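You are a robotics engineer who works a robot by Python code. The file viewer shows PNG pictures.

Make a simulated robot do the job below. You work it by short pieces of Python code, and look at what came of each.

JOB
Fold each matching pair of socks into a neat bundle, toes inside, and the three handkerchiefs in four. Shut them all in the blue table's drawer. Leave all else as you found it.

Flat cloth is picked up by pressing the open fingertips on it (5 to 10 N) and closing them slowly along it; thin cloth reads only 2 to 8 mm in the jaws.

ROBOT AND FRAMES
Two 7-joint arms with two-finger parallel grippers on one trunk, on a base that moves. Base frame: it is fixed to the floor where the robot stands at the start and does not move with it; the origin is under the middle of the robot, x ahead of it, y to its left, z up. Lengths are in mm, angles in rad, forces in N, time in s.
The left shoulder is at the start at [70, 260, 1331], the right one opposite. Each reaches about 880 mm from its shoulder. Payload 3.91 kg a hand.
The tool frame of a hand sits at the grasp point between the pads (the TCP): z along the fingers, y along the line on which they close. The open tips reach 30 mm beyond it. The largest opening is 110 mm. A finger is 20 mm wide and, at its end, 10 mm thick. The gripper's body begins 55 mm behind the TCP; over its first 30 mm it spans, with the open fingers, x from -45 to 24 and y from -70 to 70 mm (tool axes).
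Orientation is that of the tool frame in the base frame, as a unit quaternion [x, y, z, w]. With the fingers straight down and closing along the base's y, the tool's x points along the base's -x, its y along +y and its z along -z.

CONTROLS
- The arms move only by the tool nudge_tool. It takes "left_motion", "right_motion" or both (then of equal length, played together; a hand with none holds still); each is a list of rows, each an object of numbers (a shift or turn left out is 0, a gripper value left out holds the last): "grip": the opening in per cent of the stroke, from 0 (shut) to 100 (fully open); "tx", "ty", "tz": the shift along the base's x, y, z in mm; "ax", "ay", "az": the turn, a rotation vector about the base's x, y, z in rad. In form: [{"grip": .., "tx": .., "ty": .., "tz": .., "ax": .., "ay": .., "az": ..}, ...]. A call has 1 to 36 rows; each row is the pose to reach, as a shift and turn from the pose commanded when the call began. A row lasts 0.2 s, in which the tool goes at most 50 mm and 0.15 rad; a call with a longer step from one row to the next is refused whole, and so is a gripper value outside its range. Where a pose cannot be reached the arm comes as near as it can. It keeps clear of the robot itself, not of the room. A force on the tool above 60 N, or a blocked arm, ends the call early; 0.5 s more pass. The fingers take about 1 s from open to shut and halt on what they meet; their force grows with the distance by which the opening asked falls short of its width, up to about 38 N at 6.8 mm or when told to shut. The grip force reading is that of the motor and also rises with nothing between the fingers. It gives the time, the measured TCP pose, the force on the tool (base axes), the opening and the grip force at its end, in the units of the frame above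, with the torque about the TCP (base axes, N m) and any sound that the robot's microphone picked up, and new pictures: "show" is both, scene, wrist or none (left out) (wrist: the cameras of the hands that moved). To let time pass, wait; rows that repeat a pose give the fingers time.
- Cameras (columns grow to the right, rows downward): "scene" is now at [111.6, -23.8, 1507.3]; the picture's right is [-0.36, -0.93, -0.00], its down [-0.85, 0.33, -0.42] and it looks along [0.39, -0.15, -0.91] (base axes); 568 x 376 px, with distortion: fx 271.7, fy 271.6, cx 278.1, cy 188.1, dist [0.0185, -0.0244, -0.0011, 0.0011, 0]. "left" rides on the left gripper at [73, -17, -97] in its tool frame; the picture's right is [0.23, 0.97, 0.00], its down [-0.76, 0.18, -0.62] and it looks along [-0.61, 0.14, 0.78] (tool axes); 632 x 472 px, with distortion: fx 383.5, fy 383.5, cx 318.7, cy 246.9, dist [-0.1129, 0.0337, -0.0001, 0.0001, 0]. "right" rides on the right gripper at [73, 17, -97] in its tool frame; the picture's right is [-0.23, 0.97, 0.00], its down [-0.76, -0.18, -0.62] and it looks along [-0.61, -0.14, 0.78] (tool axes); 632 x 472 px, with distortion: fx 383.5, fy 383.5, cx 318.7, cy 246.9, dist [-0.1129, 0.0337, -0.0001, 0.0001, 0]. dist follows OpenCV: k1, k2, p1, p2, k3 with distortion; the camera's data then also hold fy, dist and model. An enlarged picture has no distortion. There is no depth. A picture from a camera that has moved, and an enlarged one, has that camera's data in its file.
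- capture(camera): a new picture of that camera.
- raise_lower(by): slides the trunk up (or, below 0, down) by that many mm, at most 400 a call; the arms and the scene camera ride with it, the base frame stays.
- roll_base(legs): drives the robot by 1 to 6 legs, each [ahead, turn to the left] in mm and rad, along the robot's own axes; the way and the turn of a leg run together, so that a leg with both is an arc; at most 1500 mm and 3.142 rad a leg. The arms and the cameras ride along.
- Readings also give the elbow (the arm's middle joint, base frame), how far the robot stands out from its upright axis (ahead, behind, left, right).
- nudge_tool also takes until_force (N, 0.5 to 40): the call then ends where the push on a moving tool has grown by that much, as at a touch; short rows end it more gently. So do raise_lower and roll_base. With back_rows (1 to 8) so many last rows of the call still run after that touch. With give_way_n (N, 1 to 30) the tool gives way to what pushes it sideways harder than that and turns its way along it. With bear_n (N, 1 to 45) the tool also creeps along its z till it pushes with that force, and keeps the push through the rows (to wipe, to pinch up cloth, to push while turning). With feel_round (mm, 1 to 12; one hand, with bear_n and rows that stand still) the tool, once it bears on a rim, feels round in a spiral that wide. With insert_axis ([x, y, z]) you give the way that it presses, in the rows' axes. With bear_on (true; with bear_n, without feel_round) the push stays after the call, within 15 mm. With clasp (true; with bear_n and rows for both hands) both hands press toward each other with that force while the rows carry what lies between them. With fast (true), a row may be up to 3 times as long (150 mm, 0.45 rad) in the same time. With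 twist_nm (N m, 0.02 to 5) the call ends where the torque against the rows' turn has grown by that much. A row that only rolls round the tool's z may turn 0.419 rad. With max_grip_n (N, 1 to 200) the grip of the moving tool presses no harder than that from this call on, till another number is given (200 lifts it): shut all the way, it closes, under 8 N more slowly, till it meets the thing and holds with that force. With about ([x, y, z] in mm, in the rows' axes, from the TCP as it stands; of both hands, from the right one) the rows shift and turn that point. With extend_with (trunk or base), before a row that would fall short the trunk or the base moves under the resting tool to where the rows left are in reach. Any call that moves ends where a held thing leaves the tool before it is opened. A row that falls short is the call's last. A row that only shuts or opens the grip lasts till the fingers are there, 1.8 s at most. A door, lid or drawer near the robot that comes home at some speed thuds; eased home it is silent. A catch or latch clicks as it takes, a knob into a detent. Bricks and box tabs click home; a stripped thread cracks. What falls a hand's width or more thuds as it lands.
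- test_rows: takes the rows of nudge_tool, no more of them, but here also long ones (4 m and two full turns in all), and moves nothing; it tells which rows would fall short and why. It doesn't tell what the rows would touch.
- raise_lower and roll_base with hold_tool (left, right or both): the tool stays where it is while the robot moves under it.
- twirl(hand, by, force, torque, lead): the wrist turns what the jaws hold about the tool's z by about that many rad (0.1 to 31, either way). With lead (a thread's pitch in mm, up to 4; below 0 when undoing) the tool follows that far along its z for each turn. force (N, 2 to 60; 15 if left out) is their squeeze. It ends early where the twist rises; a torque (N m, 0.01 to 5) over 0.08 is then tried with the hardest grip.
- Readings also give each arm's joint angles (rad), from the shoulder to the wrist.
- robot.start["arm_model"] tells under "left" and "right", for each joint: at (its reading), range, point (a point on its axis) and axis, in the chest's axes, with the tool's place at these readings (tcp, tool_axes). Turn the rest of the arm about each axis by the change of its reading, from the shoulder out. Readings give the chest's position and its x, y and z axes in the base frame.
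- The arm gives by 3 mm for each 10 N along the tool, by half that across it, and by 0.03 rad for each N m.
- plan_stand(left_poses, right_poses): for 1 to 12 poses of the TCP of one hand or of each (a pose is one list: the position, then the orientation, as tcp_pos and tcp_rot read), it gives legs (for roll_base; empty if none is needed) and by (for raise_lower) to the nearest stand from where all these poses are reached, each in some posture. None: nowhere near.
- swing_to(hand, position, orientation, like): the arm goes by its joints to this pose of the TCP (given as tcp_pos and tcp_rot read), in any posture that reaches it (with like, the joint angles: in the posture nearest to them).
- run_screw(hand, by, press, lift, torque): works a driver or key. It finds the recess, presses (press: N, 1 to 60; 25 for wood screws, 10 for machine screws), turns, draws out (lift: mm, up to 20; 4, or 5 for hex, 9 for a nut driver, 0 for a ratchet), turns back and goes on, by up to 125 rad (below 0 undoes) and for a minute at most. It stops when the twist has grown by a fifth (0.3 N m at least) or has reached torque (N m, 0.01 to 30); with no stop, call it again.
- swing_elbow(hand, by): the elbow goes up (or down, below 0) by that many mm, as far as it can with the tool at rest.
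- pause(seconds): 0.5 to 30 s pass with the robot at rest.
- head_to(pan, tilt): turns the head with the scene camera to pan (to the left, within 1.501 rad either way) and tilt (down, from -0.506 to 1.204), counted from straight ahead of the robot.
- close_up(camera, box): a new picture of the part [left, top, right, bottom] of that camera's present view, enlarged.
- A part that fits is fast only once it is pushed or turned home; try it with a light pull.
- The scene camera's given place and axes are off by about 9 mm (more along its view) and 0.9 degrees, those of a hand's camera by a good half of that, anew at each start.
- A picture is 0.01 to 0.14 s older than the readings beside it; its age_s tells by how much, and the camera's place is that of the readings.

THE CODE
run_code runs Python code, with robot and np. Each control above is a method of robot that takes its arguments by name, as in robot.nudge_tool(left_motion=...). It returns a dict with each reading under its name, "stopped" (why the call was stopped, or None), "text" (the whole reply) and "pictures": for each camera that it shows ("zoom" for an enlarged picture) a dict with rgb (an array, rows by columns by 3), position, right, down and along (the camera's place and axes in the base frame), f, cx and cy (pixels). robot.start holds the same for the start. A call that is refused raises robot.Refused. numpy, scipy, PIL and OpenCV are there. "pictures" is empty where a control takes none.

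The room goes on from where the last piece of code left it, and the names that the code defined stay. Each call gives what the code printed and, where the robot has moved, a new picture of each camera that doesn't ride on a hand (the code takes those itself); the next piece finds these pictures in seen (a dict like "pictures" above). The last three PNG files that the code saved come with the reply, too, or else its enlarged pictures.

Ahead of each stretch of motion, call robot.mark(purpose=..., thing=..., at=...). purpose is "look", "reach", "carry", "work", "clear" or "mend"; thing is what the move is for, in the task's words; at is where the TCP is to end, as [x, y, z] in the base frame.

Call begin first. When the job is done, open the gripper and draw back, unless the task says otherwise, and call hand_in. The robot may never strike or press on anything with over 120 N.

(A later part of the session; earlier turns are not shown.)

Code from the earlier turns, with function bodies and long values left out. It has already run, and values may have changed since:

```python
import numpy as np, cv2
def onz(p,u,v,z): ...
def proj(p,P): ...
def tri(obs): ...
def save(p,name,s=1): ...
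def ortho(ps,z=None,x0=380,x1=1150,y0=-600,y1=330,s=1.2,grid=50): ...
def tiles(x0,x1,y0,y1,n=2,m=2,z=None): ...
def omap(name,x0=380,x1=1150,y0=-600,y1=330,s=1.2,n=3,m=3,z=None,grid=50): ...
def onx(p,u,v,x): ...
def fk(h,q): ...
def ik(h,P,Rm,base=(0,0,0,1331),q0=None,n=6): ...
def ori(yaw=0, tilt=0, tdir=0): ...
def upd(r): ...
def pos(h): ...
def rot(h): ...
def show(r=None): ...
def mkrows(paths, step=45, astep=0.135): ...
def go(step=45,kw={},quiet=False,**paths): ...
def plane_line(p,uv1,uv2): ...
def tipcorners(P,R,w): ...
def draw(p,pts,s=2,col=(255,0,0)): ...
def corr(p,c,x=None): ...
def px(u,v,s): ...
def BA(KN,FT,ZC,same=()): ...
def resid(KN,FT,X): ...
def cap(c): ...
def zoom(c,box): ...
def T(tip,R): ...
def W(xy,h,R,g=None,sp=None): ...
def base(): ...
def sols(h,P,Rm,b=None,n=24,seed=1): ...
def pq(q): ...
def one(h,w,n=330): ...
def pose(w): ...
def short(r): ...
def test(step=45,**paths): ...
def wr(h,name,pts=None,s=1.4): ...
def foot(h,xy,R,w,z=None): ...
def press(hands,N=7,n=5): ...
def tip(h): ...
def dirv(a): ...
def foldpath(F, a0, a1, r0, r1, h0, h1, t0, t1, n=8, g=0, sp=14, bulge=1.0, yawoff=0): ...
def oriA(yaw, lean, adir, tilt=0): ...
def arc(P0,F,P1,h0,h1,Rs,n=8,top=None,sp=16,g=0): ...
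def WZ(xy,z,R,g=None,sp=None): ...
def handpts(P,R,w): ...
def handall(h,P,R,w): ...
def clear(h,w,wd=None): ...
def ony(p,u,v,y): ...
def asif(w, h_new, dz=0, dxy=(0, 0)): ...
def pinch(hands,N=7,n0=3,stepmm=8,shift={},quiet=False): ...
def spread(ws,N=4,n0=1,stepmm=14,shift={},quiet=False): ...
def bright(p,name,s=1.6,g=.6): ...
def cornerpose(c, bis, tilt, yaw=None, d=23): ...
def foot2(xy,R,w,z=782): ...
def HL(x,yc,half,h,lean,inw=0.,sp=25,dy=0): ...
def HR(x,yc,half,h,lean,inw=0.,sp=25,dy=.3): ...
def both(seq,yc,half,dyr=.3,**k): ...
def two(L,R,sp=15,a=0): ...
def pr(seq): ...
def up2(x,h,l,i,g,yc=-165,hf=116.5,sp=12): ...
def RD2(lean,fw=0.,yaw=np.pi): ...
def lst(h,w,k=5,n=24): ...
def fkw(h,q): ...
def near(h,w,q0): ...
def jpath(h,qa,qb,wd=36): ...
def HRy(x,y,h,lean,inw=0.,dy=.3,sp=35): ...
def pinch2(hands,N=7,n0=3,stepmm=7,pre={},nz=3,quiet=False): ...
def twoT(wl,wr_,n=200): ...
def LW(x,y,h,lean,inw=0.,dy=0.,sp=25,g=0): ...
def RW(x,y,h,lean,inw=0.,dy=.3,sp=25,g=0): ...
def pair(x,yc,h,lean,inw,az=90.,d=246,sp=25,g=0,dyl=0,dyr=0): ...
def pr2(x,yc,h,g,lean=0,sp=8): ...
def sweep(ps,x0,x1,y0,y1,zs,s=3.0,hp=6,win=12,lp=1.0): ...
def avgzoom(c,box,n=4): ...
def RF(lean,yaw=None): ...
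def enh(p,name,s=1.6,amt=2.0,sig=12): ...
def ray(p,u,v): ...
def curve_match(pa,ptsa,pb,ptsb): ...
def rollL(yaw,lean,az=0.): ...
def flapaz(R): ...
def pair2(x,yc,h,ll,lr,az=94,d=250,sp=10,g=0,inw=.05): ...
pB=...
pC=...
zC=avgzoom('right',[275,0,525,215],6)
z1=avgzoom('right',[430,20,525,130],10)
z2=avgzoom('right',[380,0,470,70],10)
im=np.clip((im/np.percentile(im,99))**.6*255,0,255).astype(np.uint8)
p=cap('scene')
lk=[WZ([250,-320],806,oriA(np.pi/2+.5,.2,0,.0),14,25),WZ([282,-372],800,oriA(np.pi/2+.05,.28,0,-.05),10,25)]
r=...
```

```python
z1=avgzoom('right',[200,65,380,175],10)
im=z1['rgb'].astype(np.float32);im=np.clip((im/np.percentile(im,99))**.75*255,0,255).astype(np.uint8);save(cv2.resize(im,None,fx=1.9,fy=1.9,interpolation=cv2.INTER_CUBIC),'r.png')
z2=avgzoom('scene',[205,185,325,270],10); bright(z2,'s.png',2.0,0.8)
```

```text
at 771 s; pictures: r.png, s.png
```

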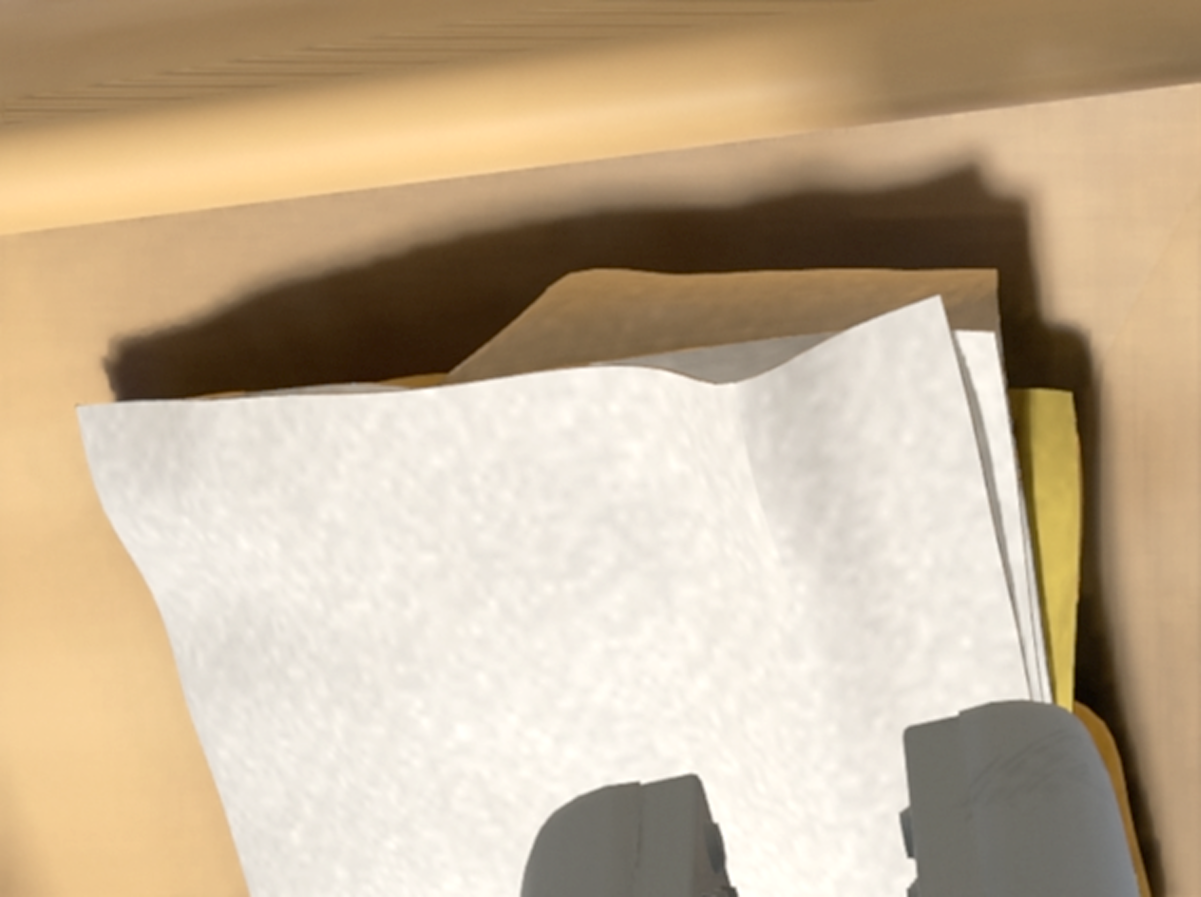

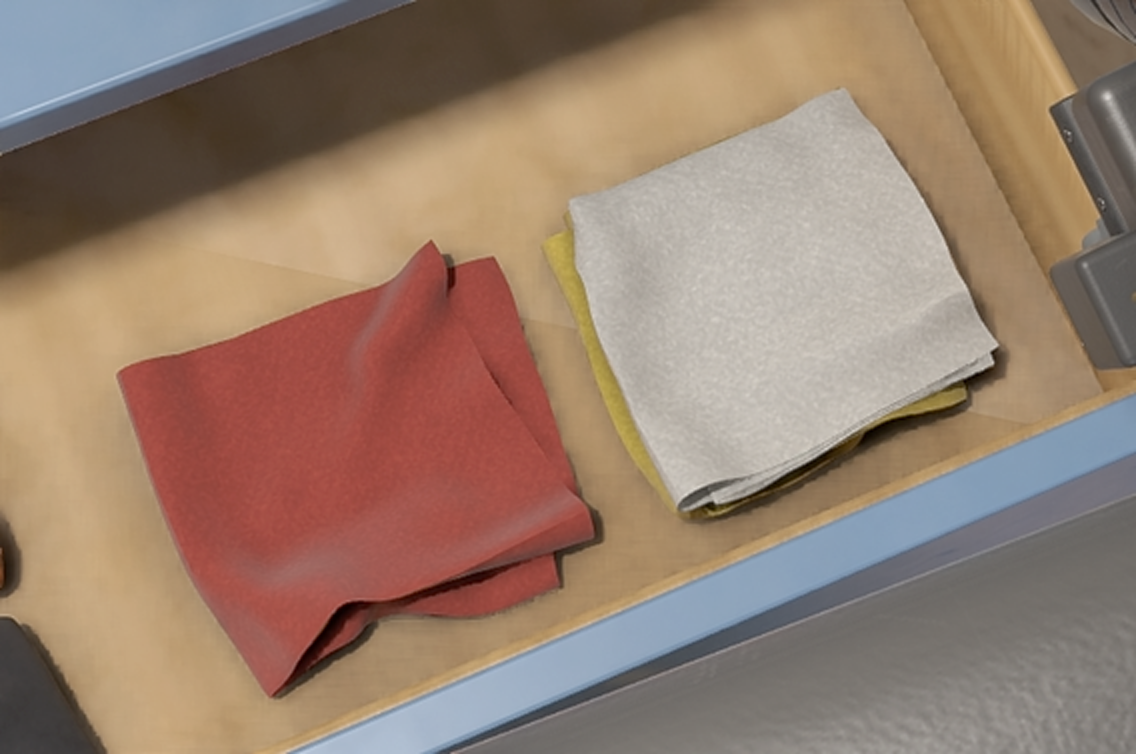

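```python
for nm,uv,zz_ in [('low corner',(997,270),630),('dog-ear start',(575,272),632),('dog-ear in',(447,377),632),('top corner',(940,296),641),('2nd corner',(994,332),637),('top far',(77,406),634),('yellow',(1073,392),622)]:
    print(nm,onz(z1,*px(*uv,1.9),zz_).round())
print('red far corner',tri([(z2,*px(431,240,2.0)),(pB,*px(395,96,1.4))]))
print('red far 2',tri([(z2,*px(494,258,2.0)),(pB,*px(439,97,1.4))]))
print('red near corner',tri([(z2,*px(594,541,2.0)),(pB,*px(468,288,1.4))]))
print('red fold far',tri([(z2,*px(119,372,2.0)),(pB,*px(190,153,1.4))]))
print('white far',tri([(z2,*px(843,88,2.0)),(pB,*px(726,25,1.4))]))
for zz_ in (625,635,645): print(zz_,'wave',onz(z2,*px(345,603,2.0),zz_).round(),'fold near',onz(z2,*px(275,697,2.0),zz_).round())
```

```text
low corner [ 312. -364.  630.]
dog-ear start [ 363. -369.  632.]
dog-ear in [ 383. -359.  632.]
top corner [ 316. -364.  641.]
2nd corner [ 311. -359.  637.]
top far [ 435. -361.  634.]
yellow [ 306. -347.  622.]
red far corner (array([ 440.26, -182.94,  634.46]), [0.3, 0.3])
red far 2 (array([ 431.22, -204.  ,  614.28]), [0.2, 0.2])
red near corner (array([ 310.49, -196.26,  621.71]), [0.7, 0.7])
red fold far (array([438.73, -55.67, 629.58]), [0.3, 0.3])
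white far (array([ 438.46, -357.64,  628.13]), [0.2, 0.2])
625 wave [ 324. -104.  625.] fold near [303. -70. 625.]
635 wave [ 322. -105.  635.] fold near [300. -71. 635.]
645 wave [ 319. -105.  645.] fold near [298. -71. 645.]
at 771 s; pictures: none, as the robot has not moved
```

```python
for (y,ln,inw) in [(-170,.87,0),(-170,.75,.15),(-170,.65,.2),(-150,.7,.25)]:
    Rh=oriA(np.pi/2,ln,0,inw)
    tcp=np.array([199,y,681.])-Rh[:,2]*14
    P=[WZ([225,-280],800,oriA(np.pi/2,(ln+.28)/2,0,inw/2),30,30),(tcp-Rh[:,2]*30+[5,0,45],Rh,38,30),(tcp-Rh[:,2]*25,Rh,38,20),(tcp,Rh,38,12),(tcp+[265,0,0],Rh,38,30)]
    print(y,ln,inw,tcp.round(),end=' ');r=test(right=P);print([min(clear('right',w).items(),key=lambda kv:kv[1]) for w in P[:4]])
```

```text
-170 0.87 0 [ 188. -170.  690.] 24 rows: right hand would fall short: row 2, 3, 4, 5, 6, 7, 8, 9, 10, 11, 12, 13, 14, 15, 16, 17, 18, 19 (row 2: joint 3, 5 at its end; short by 25.0 mm and 0.07 rad; another posture of the arm reaches the last pose; )
[('front', 48), ('front', 25), ('front', 25), ('front', 6)]
-170 0.75 0.15 [ 190. -172.  691.] 24 rows: right hand would fall short: row 2, 3, 4, 5, 6, 7, 8, 9, 10, 11, 12, 13, 14, 15, 16, 17, 18, 19, 20, 21, 22, 23, 24 (row 2: joint 3, 5 at its end; short by 16.0 mm and 0.035 rad; another posture of the arm reaches the last pose; )
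[('front', 49), ('front', 20), ('front', 21), ('front', 4)]
-170 0.65 0.2 [ 191. -173.  692.] 24 rows: right hand would fall short: row 2, 3, 4, 5, 6, 7, 8, 9, 10, 11, 12, 13, 14, 15, 16, 17, 18, 19, 20, 21, 22, 23, 24 (row 2: joint 3, 5 at its end; short by 8.0 mm and 0.017 rad; another posture of the arm reaches the last pose; )
[('front', 50), ('front', 16), ('front', 18), ('front', 3)]
-150 0.7 0.25 [ 190. -153.  691.] 24 rows: right hand would fall short: row 2, 3, 4, 5, 6, 7, 8, 9, 10, 11, 12, 13, 14, 15, 16, 17, 18, 19, 20, 21, 22, 23, 24 (row 2: joint 3, 5 at its end; short by 9.0 mm and 0.017 rad; another posture of the arm reaches the last pose; )
[('front', 49), ('front', 17), ('front', 19), ('front', 3)]
at 771 s; pictures: scene
```

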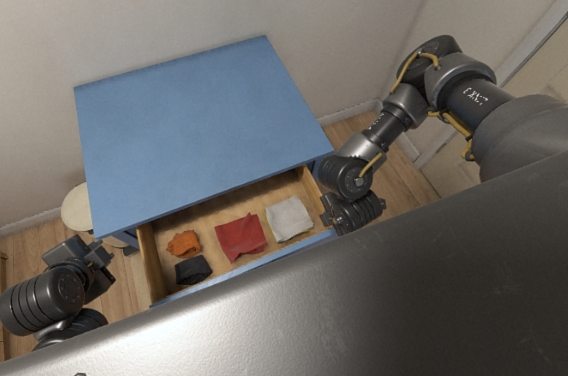

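```python
def PP(x,ln,y=-285,z=688,sp=25,dy=0.0): return WZ([x,y],z,oriA(np.pi/2+dy,ln,0,0),0,sp)
for dy in (0,.3):
  for l0,l1 in [(.3,.95),(.25,.9)]:
    app=[WZ([222,-320],790,oriA(np.pi/2+dy,l0,0,0),0,30),PP(212,l0,z=735,dy=dy),PP(218,l0,dy=dy,sp=20)]
    push=[PP(232,l0,dy=dy,sp=8),PP(300,l0+.2,dy=dy,sp=16),PP(400,l1-.15,dy=dy,sp=16),PP(470,l1,dy=dy,sp=16),PP(503,l1,dy=dy,sp=16)]
    print(dy,l0,l1,end=' ');r=test(right=app+push);print([clear('right',w)['front'] for w in app+push[:1]],[clear('right',w)['top'] for w in push])
```

```text
0 0.3 0.95 29 rows: right hand would fall short: row 3 (row 3: joint 3, 5 at its end; short by 17.0 mm and 0.017 rad; another posture of the arm reaches the last pose; )
[43, 14, 8, 0] [205, 159, 89, 35, 15]
0 0.25 0.9 29 rows: every row is in reach
[43, 14, 7, 0] [200, 154, 88, 34, 16]
0.3 0.3 0.95 29 rows: right hand would fall short: row 3 (row 3: joint 3, 5 at its end; short by 18.0 mm and 0.052 rad; another posture of the arm reaches the last pose; )
[43, 12, 6, 0] [202, 156, 87, 33, 14]
0.3 0.25 0.9 29 rows: every row is in reach
[42, 12, 5, 0] [197, 150, 85, 31, 10]
at 771 s; pictures: scene
```

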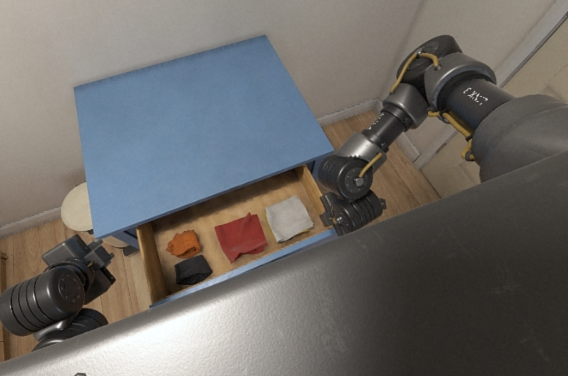

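```python
l0,l1=.25,.9
app=[WZ([222,-320],790,oriA(np.pi/2,l0,0,0),0,25),PP(212,l0,z=735)]
robot.mark(purpose='reach',thing="blue table's drawer (front)",at=[220,-285,717])
r=test(right=app)
if 'every row' in r['text']:
    r=go(right=app);print(tip('right'))
    pE=cap('right');save(draw(pE,np.array([[238,-285,688],[238,-285,750],[199,-135,681],[199,-215,681]]),1.4),'r.png')
```

```text
7 rows: every row is in reach
left [357.  150.4 951.8] z [0.55, 0.01, -0.83] y [0.81, 0.22, 0.54] F [-0.7 -0.9  0.3] w 26.5 gf 0.1 q [-0.35, 0.07, -0.01, 2.51, 0.14, -1.57, -1.39]
right [ 204.9 -284.3  763.8] z [0.25, -0.01, -0.97] y [-0.97, 0.0, -0.25] F [ 0.4 -0.3 -0.5] w 0.0 gf 29.3 q [0.95, 0.11, -2.39, 2.03, -1.22, -1.17, 2.04]
base [-3.7, -116.6, -0.048] chest [-4.6, -118.1, 1331.0] t 773.2
[ 212.39 -284.47  734.75]
at 773 s; pictures: scene, r.png
```

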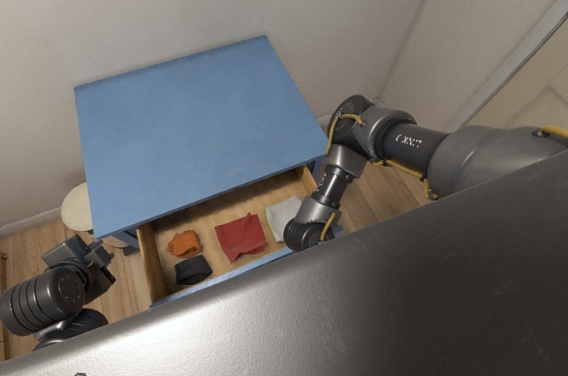

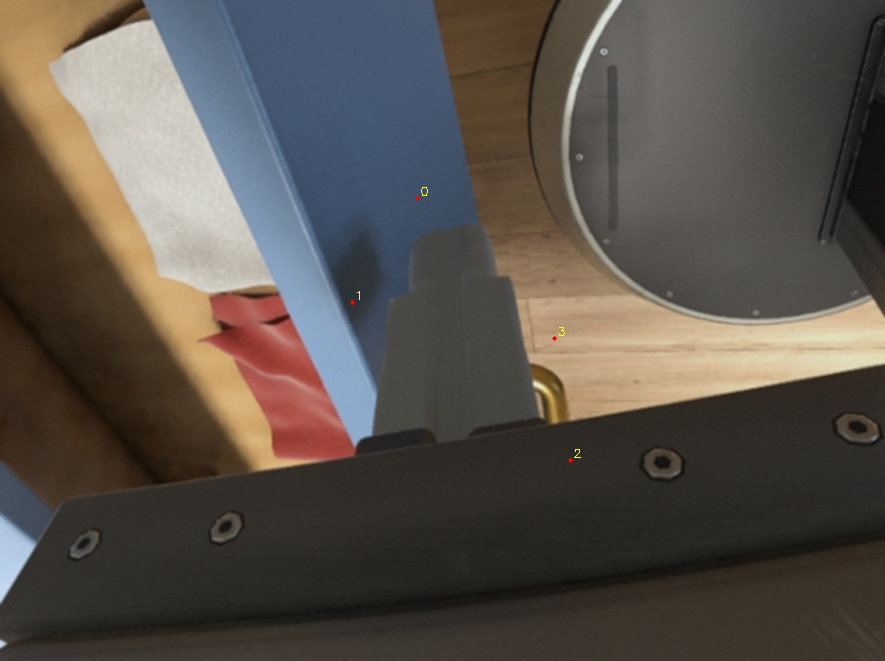

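```python
push=[PP(220,l0,sp=20),PP(236,l0,sp=6),PP(300,l0+.2,sp=14),PP(400,l1-.15,sp=16),PP(476,l1,sp=14)]
r=test(right=push)
if 'every row' in r['text']:
    robot.mark(purpose='work',thing="blue table's drawer (shut it)",at=[474,-285,707])
    r=go(right=push);print(tip('right'));print([l for l in r['text'].split('\n') if 'sound' in l.lower() or 'heard' in l.lower() or 'short' in l.lower()])
    pE=cap('right');bright(pE,'r.png',1.4,.8)
```

```text
23 rows: every row is in reach
left [356.7 150.3 952.2] z [0.55, 0.01, -0.83] y [0.81, 0.22, 0.54] F [-0.4 -0.7  0.2] w 26.5 gf 0.0 q [-0.35, 0.07, -0.01, 2.51, 0.14, -1.57, -1.39]
right [ 442.5 -286.7  703.2] z [0.77, 0.0, -0.64] y [-0.64, -0.0, -0.77] F [-17.   -1.8 -12.6] w 0.0 gf 29.5 q [0.82, 0.26, -2.43, 1.34, 0.63, -1.11, 0.24]
base [-3.8, -116.6, -0.048] chest [-5.1, -118.4, 1330.9] t 778.2
[ 465.56 -286.59  684.01]
[]
at 778 s; pictures: scene, r.png
```

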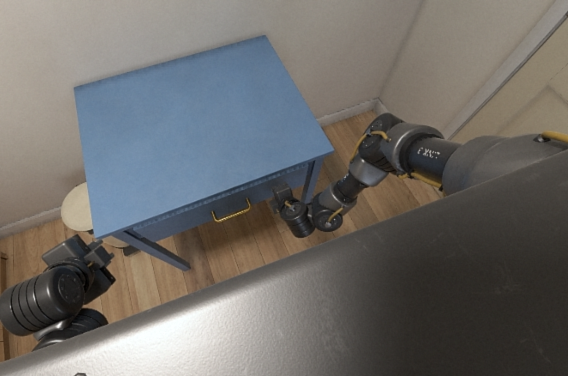

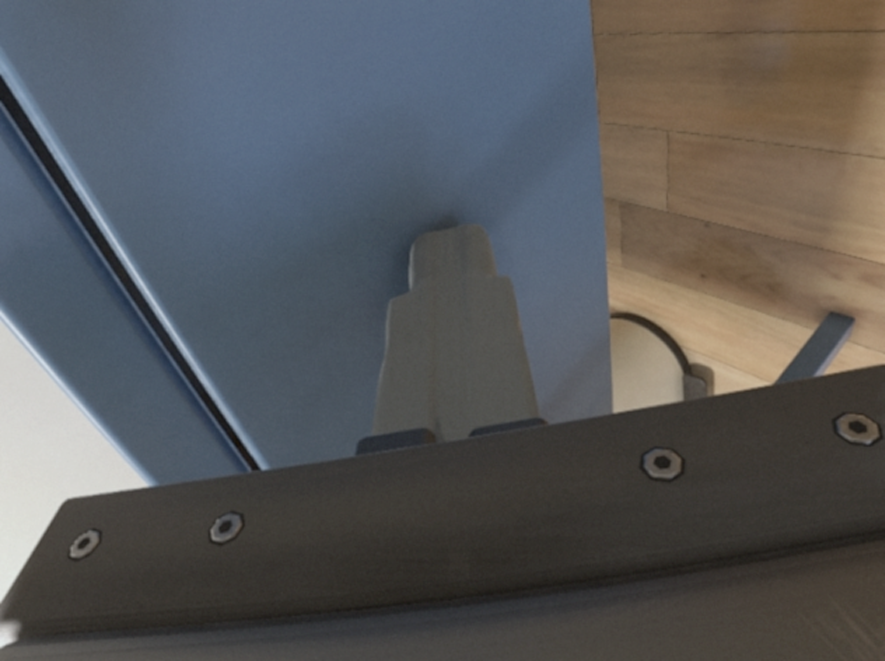

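```python
rows=[dict(tx=3.5*i,tz=-min(i,3)*1.0,grip=0) for i in range(1,15)]
r=upd(robot.nudge_tool(right_motion=rows,until_force=10));show(r);print(tip('right'))
print([l for l in r['text'].split('\n') if any(k in l.lower() for k in ('sound','heard','short','click','thud'))])
pE=cap('right');bright(pE,'r.png',1.4,.8)
z=avgzoom('scene',[110,140,340,260],3);bright(z,'s.png',1.8,.8)
```

```text
STOPPED stopped in row 11 (right hand): the force on the tool changed by as much as was asked; the commanded pose now lies on the row's line, as far along as the tool got
left [356.6 150.8 952.1] z [0.55, 0.01, -0.83] y [0.81, 0.22, 0.54] F [-0.7 -0.6  0. ] w 26.5 gf 0.0 q [-0.35, 0.07, -0.01, 2.51, 0.14, -1.57, -1.39]
right [ 475.2 -287.   702.7] z [0.78, 0.0, -0.63] y [-0.63, -0.0, -0.78] F [-3.4 -1.1 -3. ] w 0.0 gf 29.5 q [0.73, 0.31, -2.2, 1.25, 0.61, -0.97, 0.06]
base [-3.5, -116.7, -0.048] chest [-5.1, -118.0, 1330.6] t 781.2
[ 498.5  -286.89  683.8 ]
[]
at 781 s; pictures: scene, r.png, s.png
```

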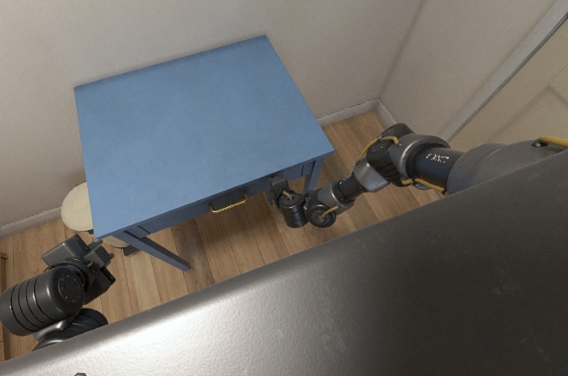

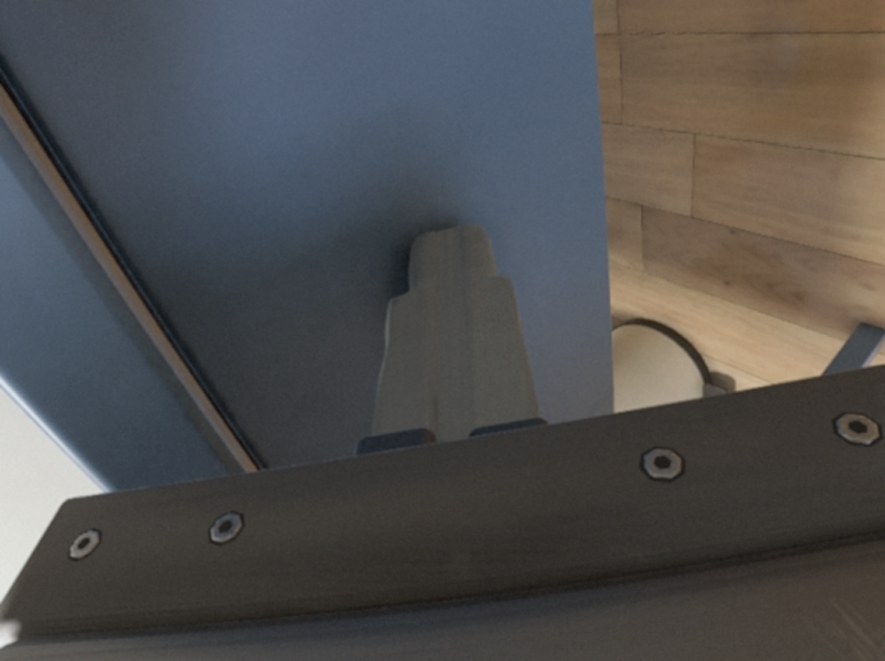

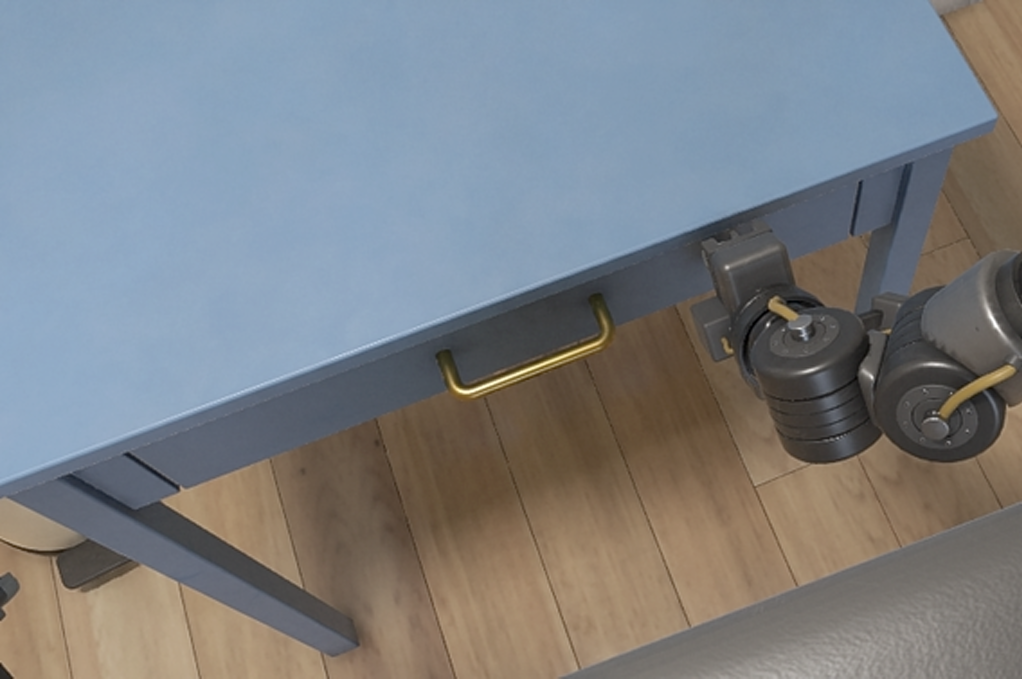

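```python
Rp=[WZ([455,-290],700,oriA(np.pi/2,.88,0,0),0,25),WZ([385,-315],780,oriA(np.pi/2,.6,0,0),90,35)]
Lp=[(pos('left'),rot('left'),50),(pos('left'),rot('left'),90)]
r=test(left=Lp,right=Rp);print([clear('right',w)['top'] for w in Rp])
if 'every row' in r['text']:
    robot.mark(purpose='clear',thing="blue table's drawer",at=[368,-315,805])
    r=go(left=Lp,right=Rp)
    p=cap('scene');bright(p,'s.png',2,0.85)
    z=avgzoom('scene',[110,140,340,260],3);save(draw(z,np.array([[464,-135,681.],[479,237,780],[479,-500,780]]),1.8),'z.png')
```

```text
6 rows: every row is in reach
[38, 58]
left [357.  150.9 951.6] z [0.55, 0.01, -0.83] y [0.81, 0.22, 0.54] F [-0.8 -0.6  0. ] w 89.6 gf 0.1 q [-0.35, 0.07, -0.01, 2.51, 0.14, -1.57, -1.39]
right [ 369.  -313.8  806.2] z [0.57, -0.01, -0.82] y [-0.82, 0.0, -0.57] F [ 0.  -0.4 -0.5] w 89.8 gf 0.1 q [0.69, 0.64, -1.94, 1.99, 0.56, -1.29, -0.29]
base [-3.8, -116.6, -0.048] chest [-4.3, -117.6, 1331.0] t 782.9
at 783 s; pictures: scene, s.png, z.png
```

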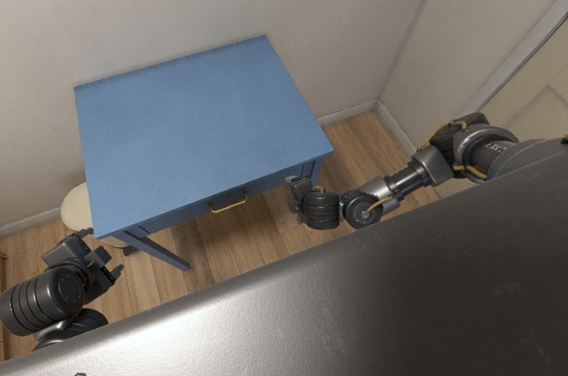

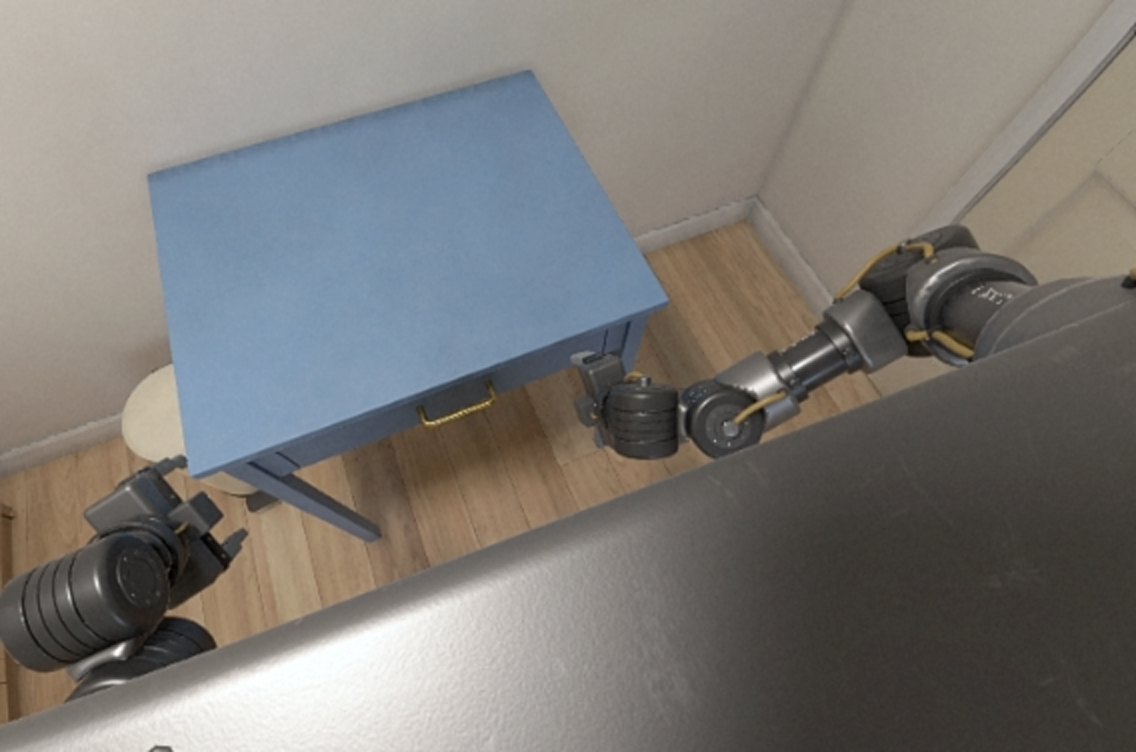

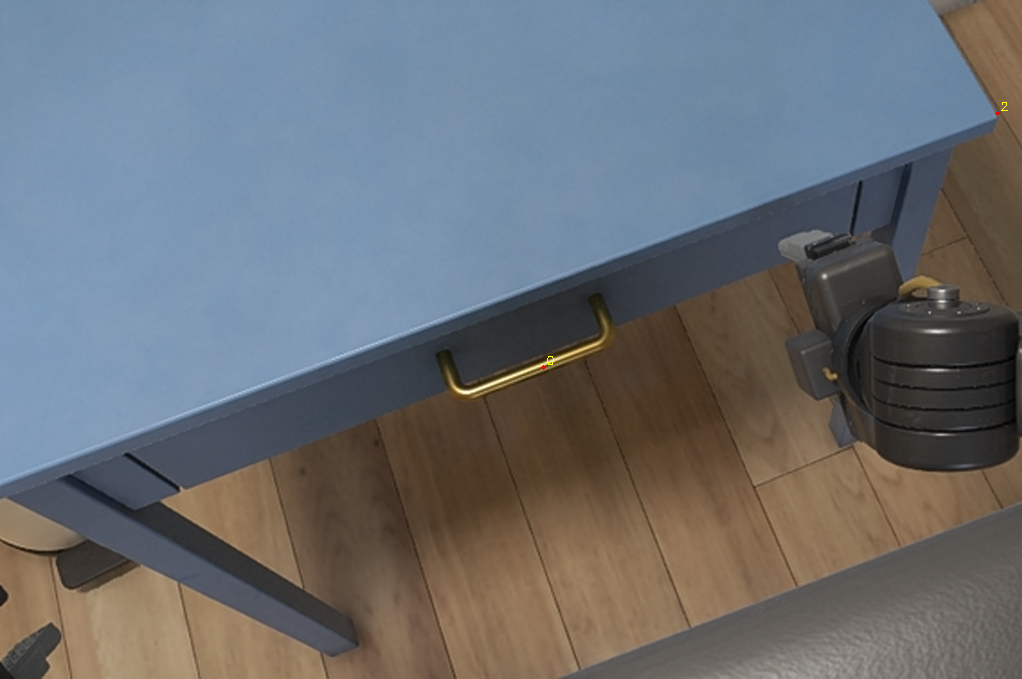

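Request:
hand_in()

```text
Handed in.
```

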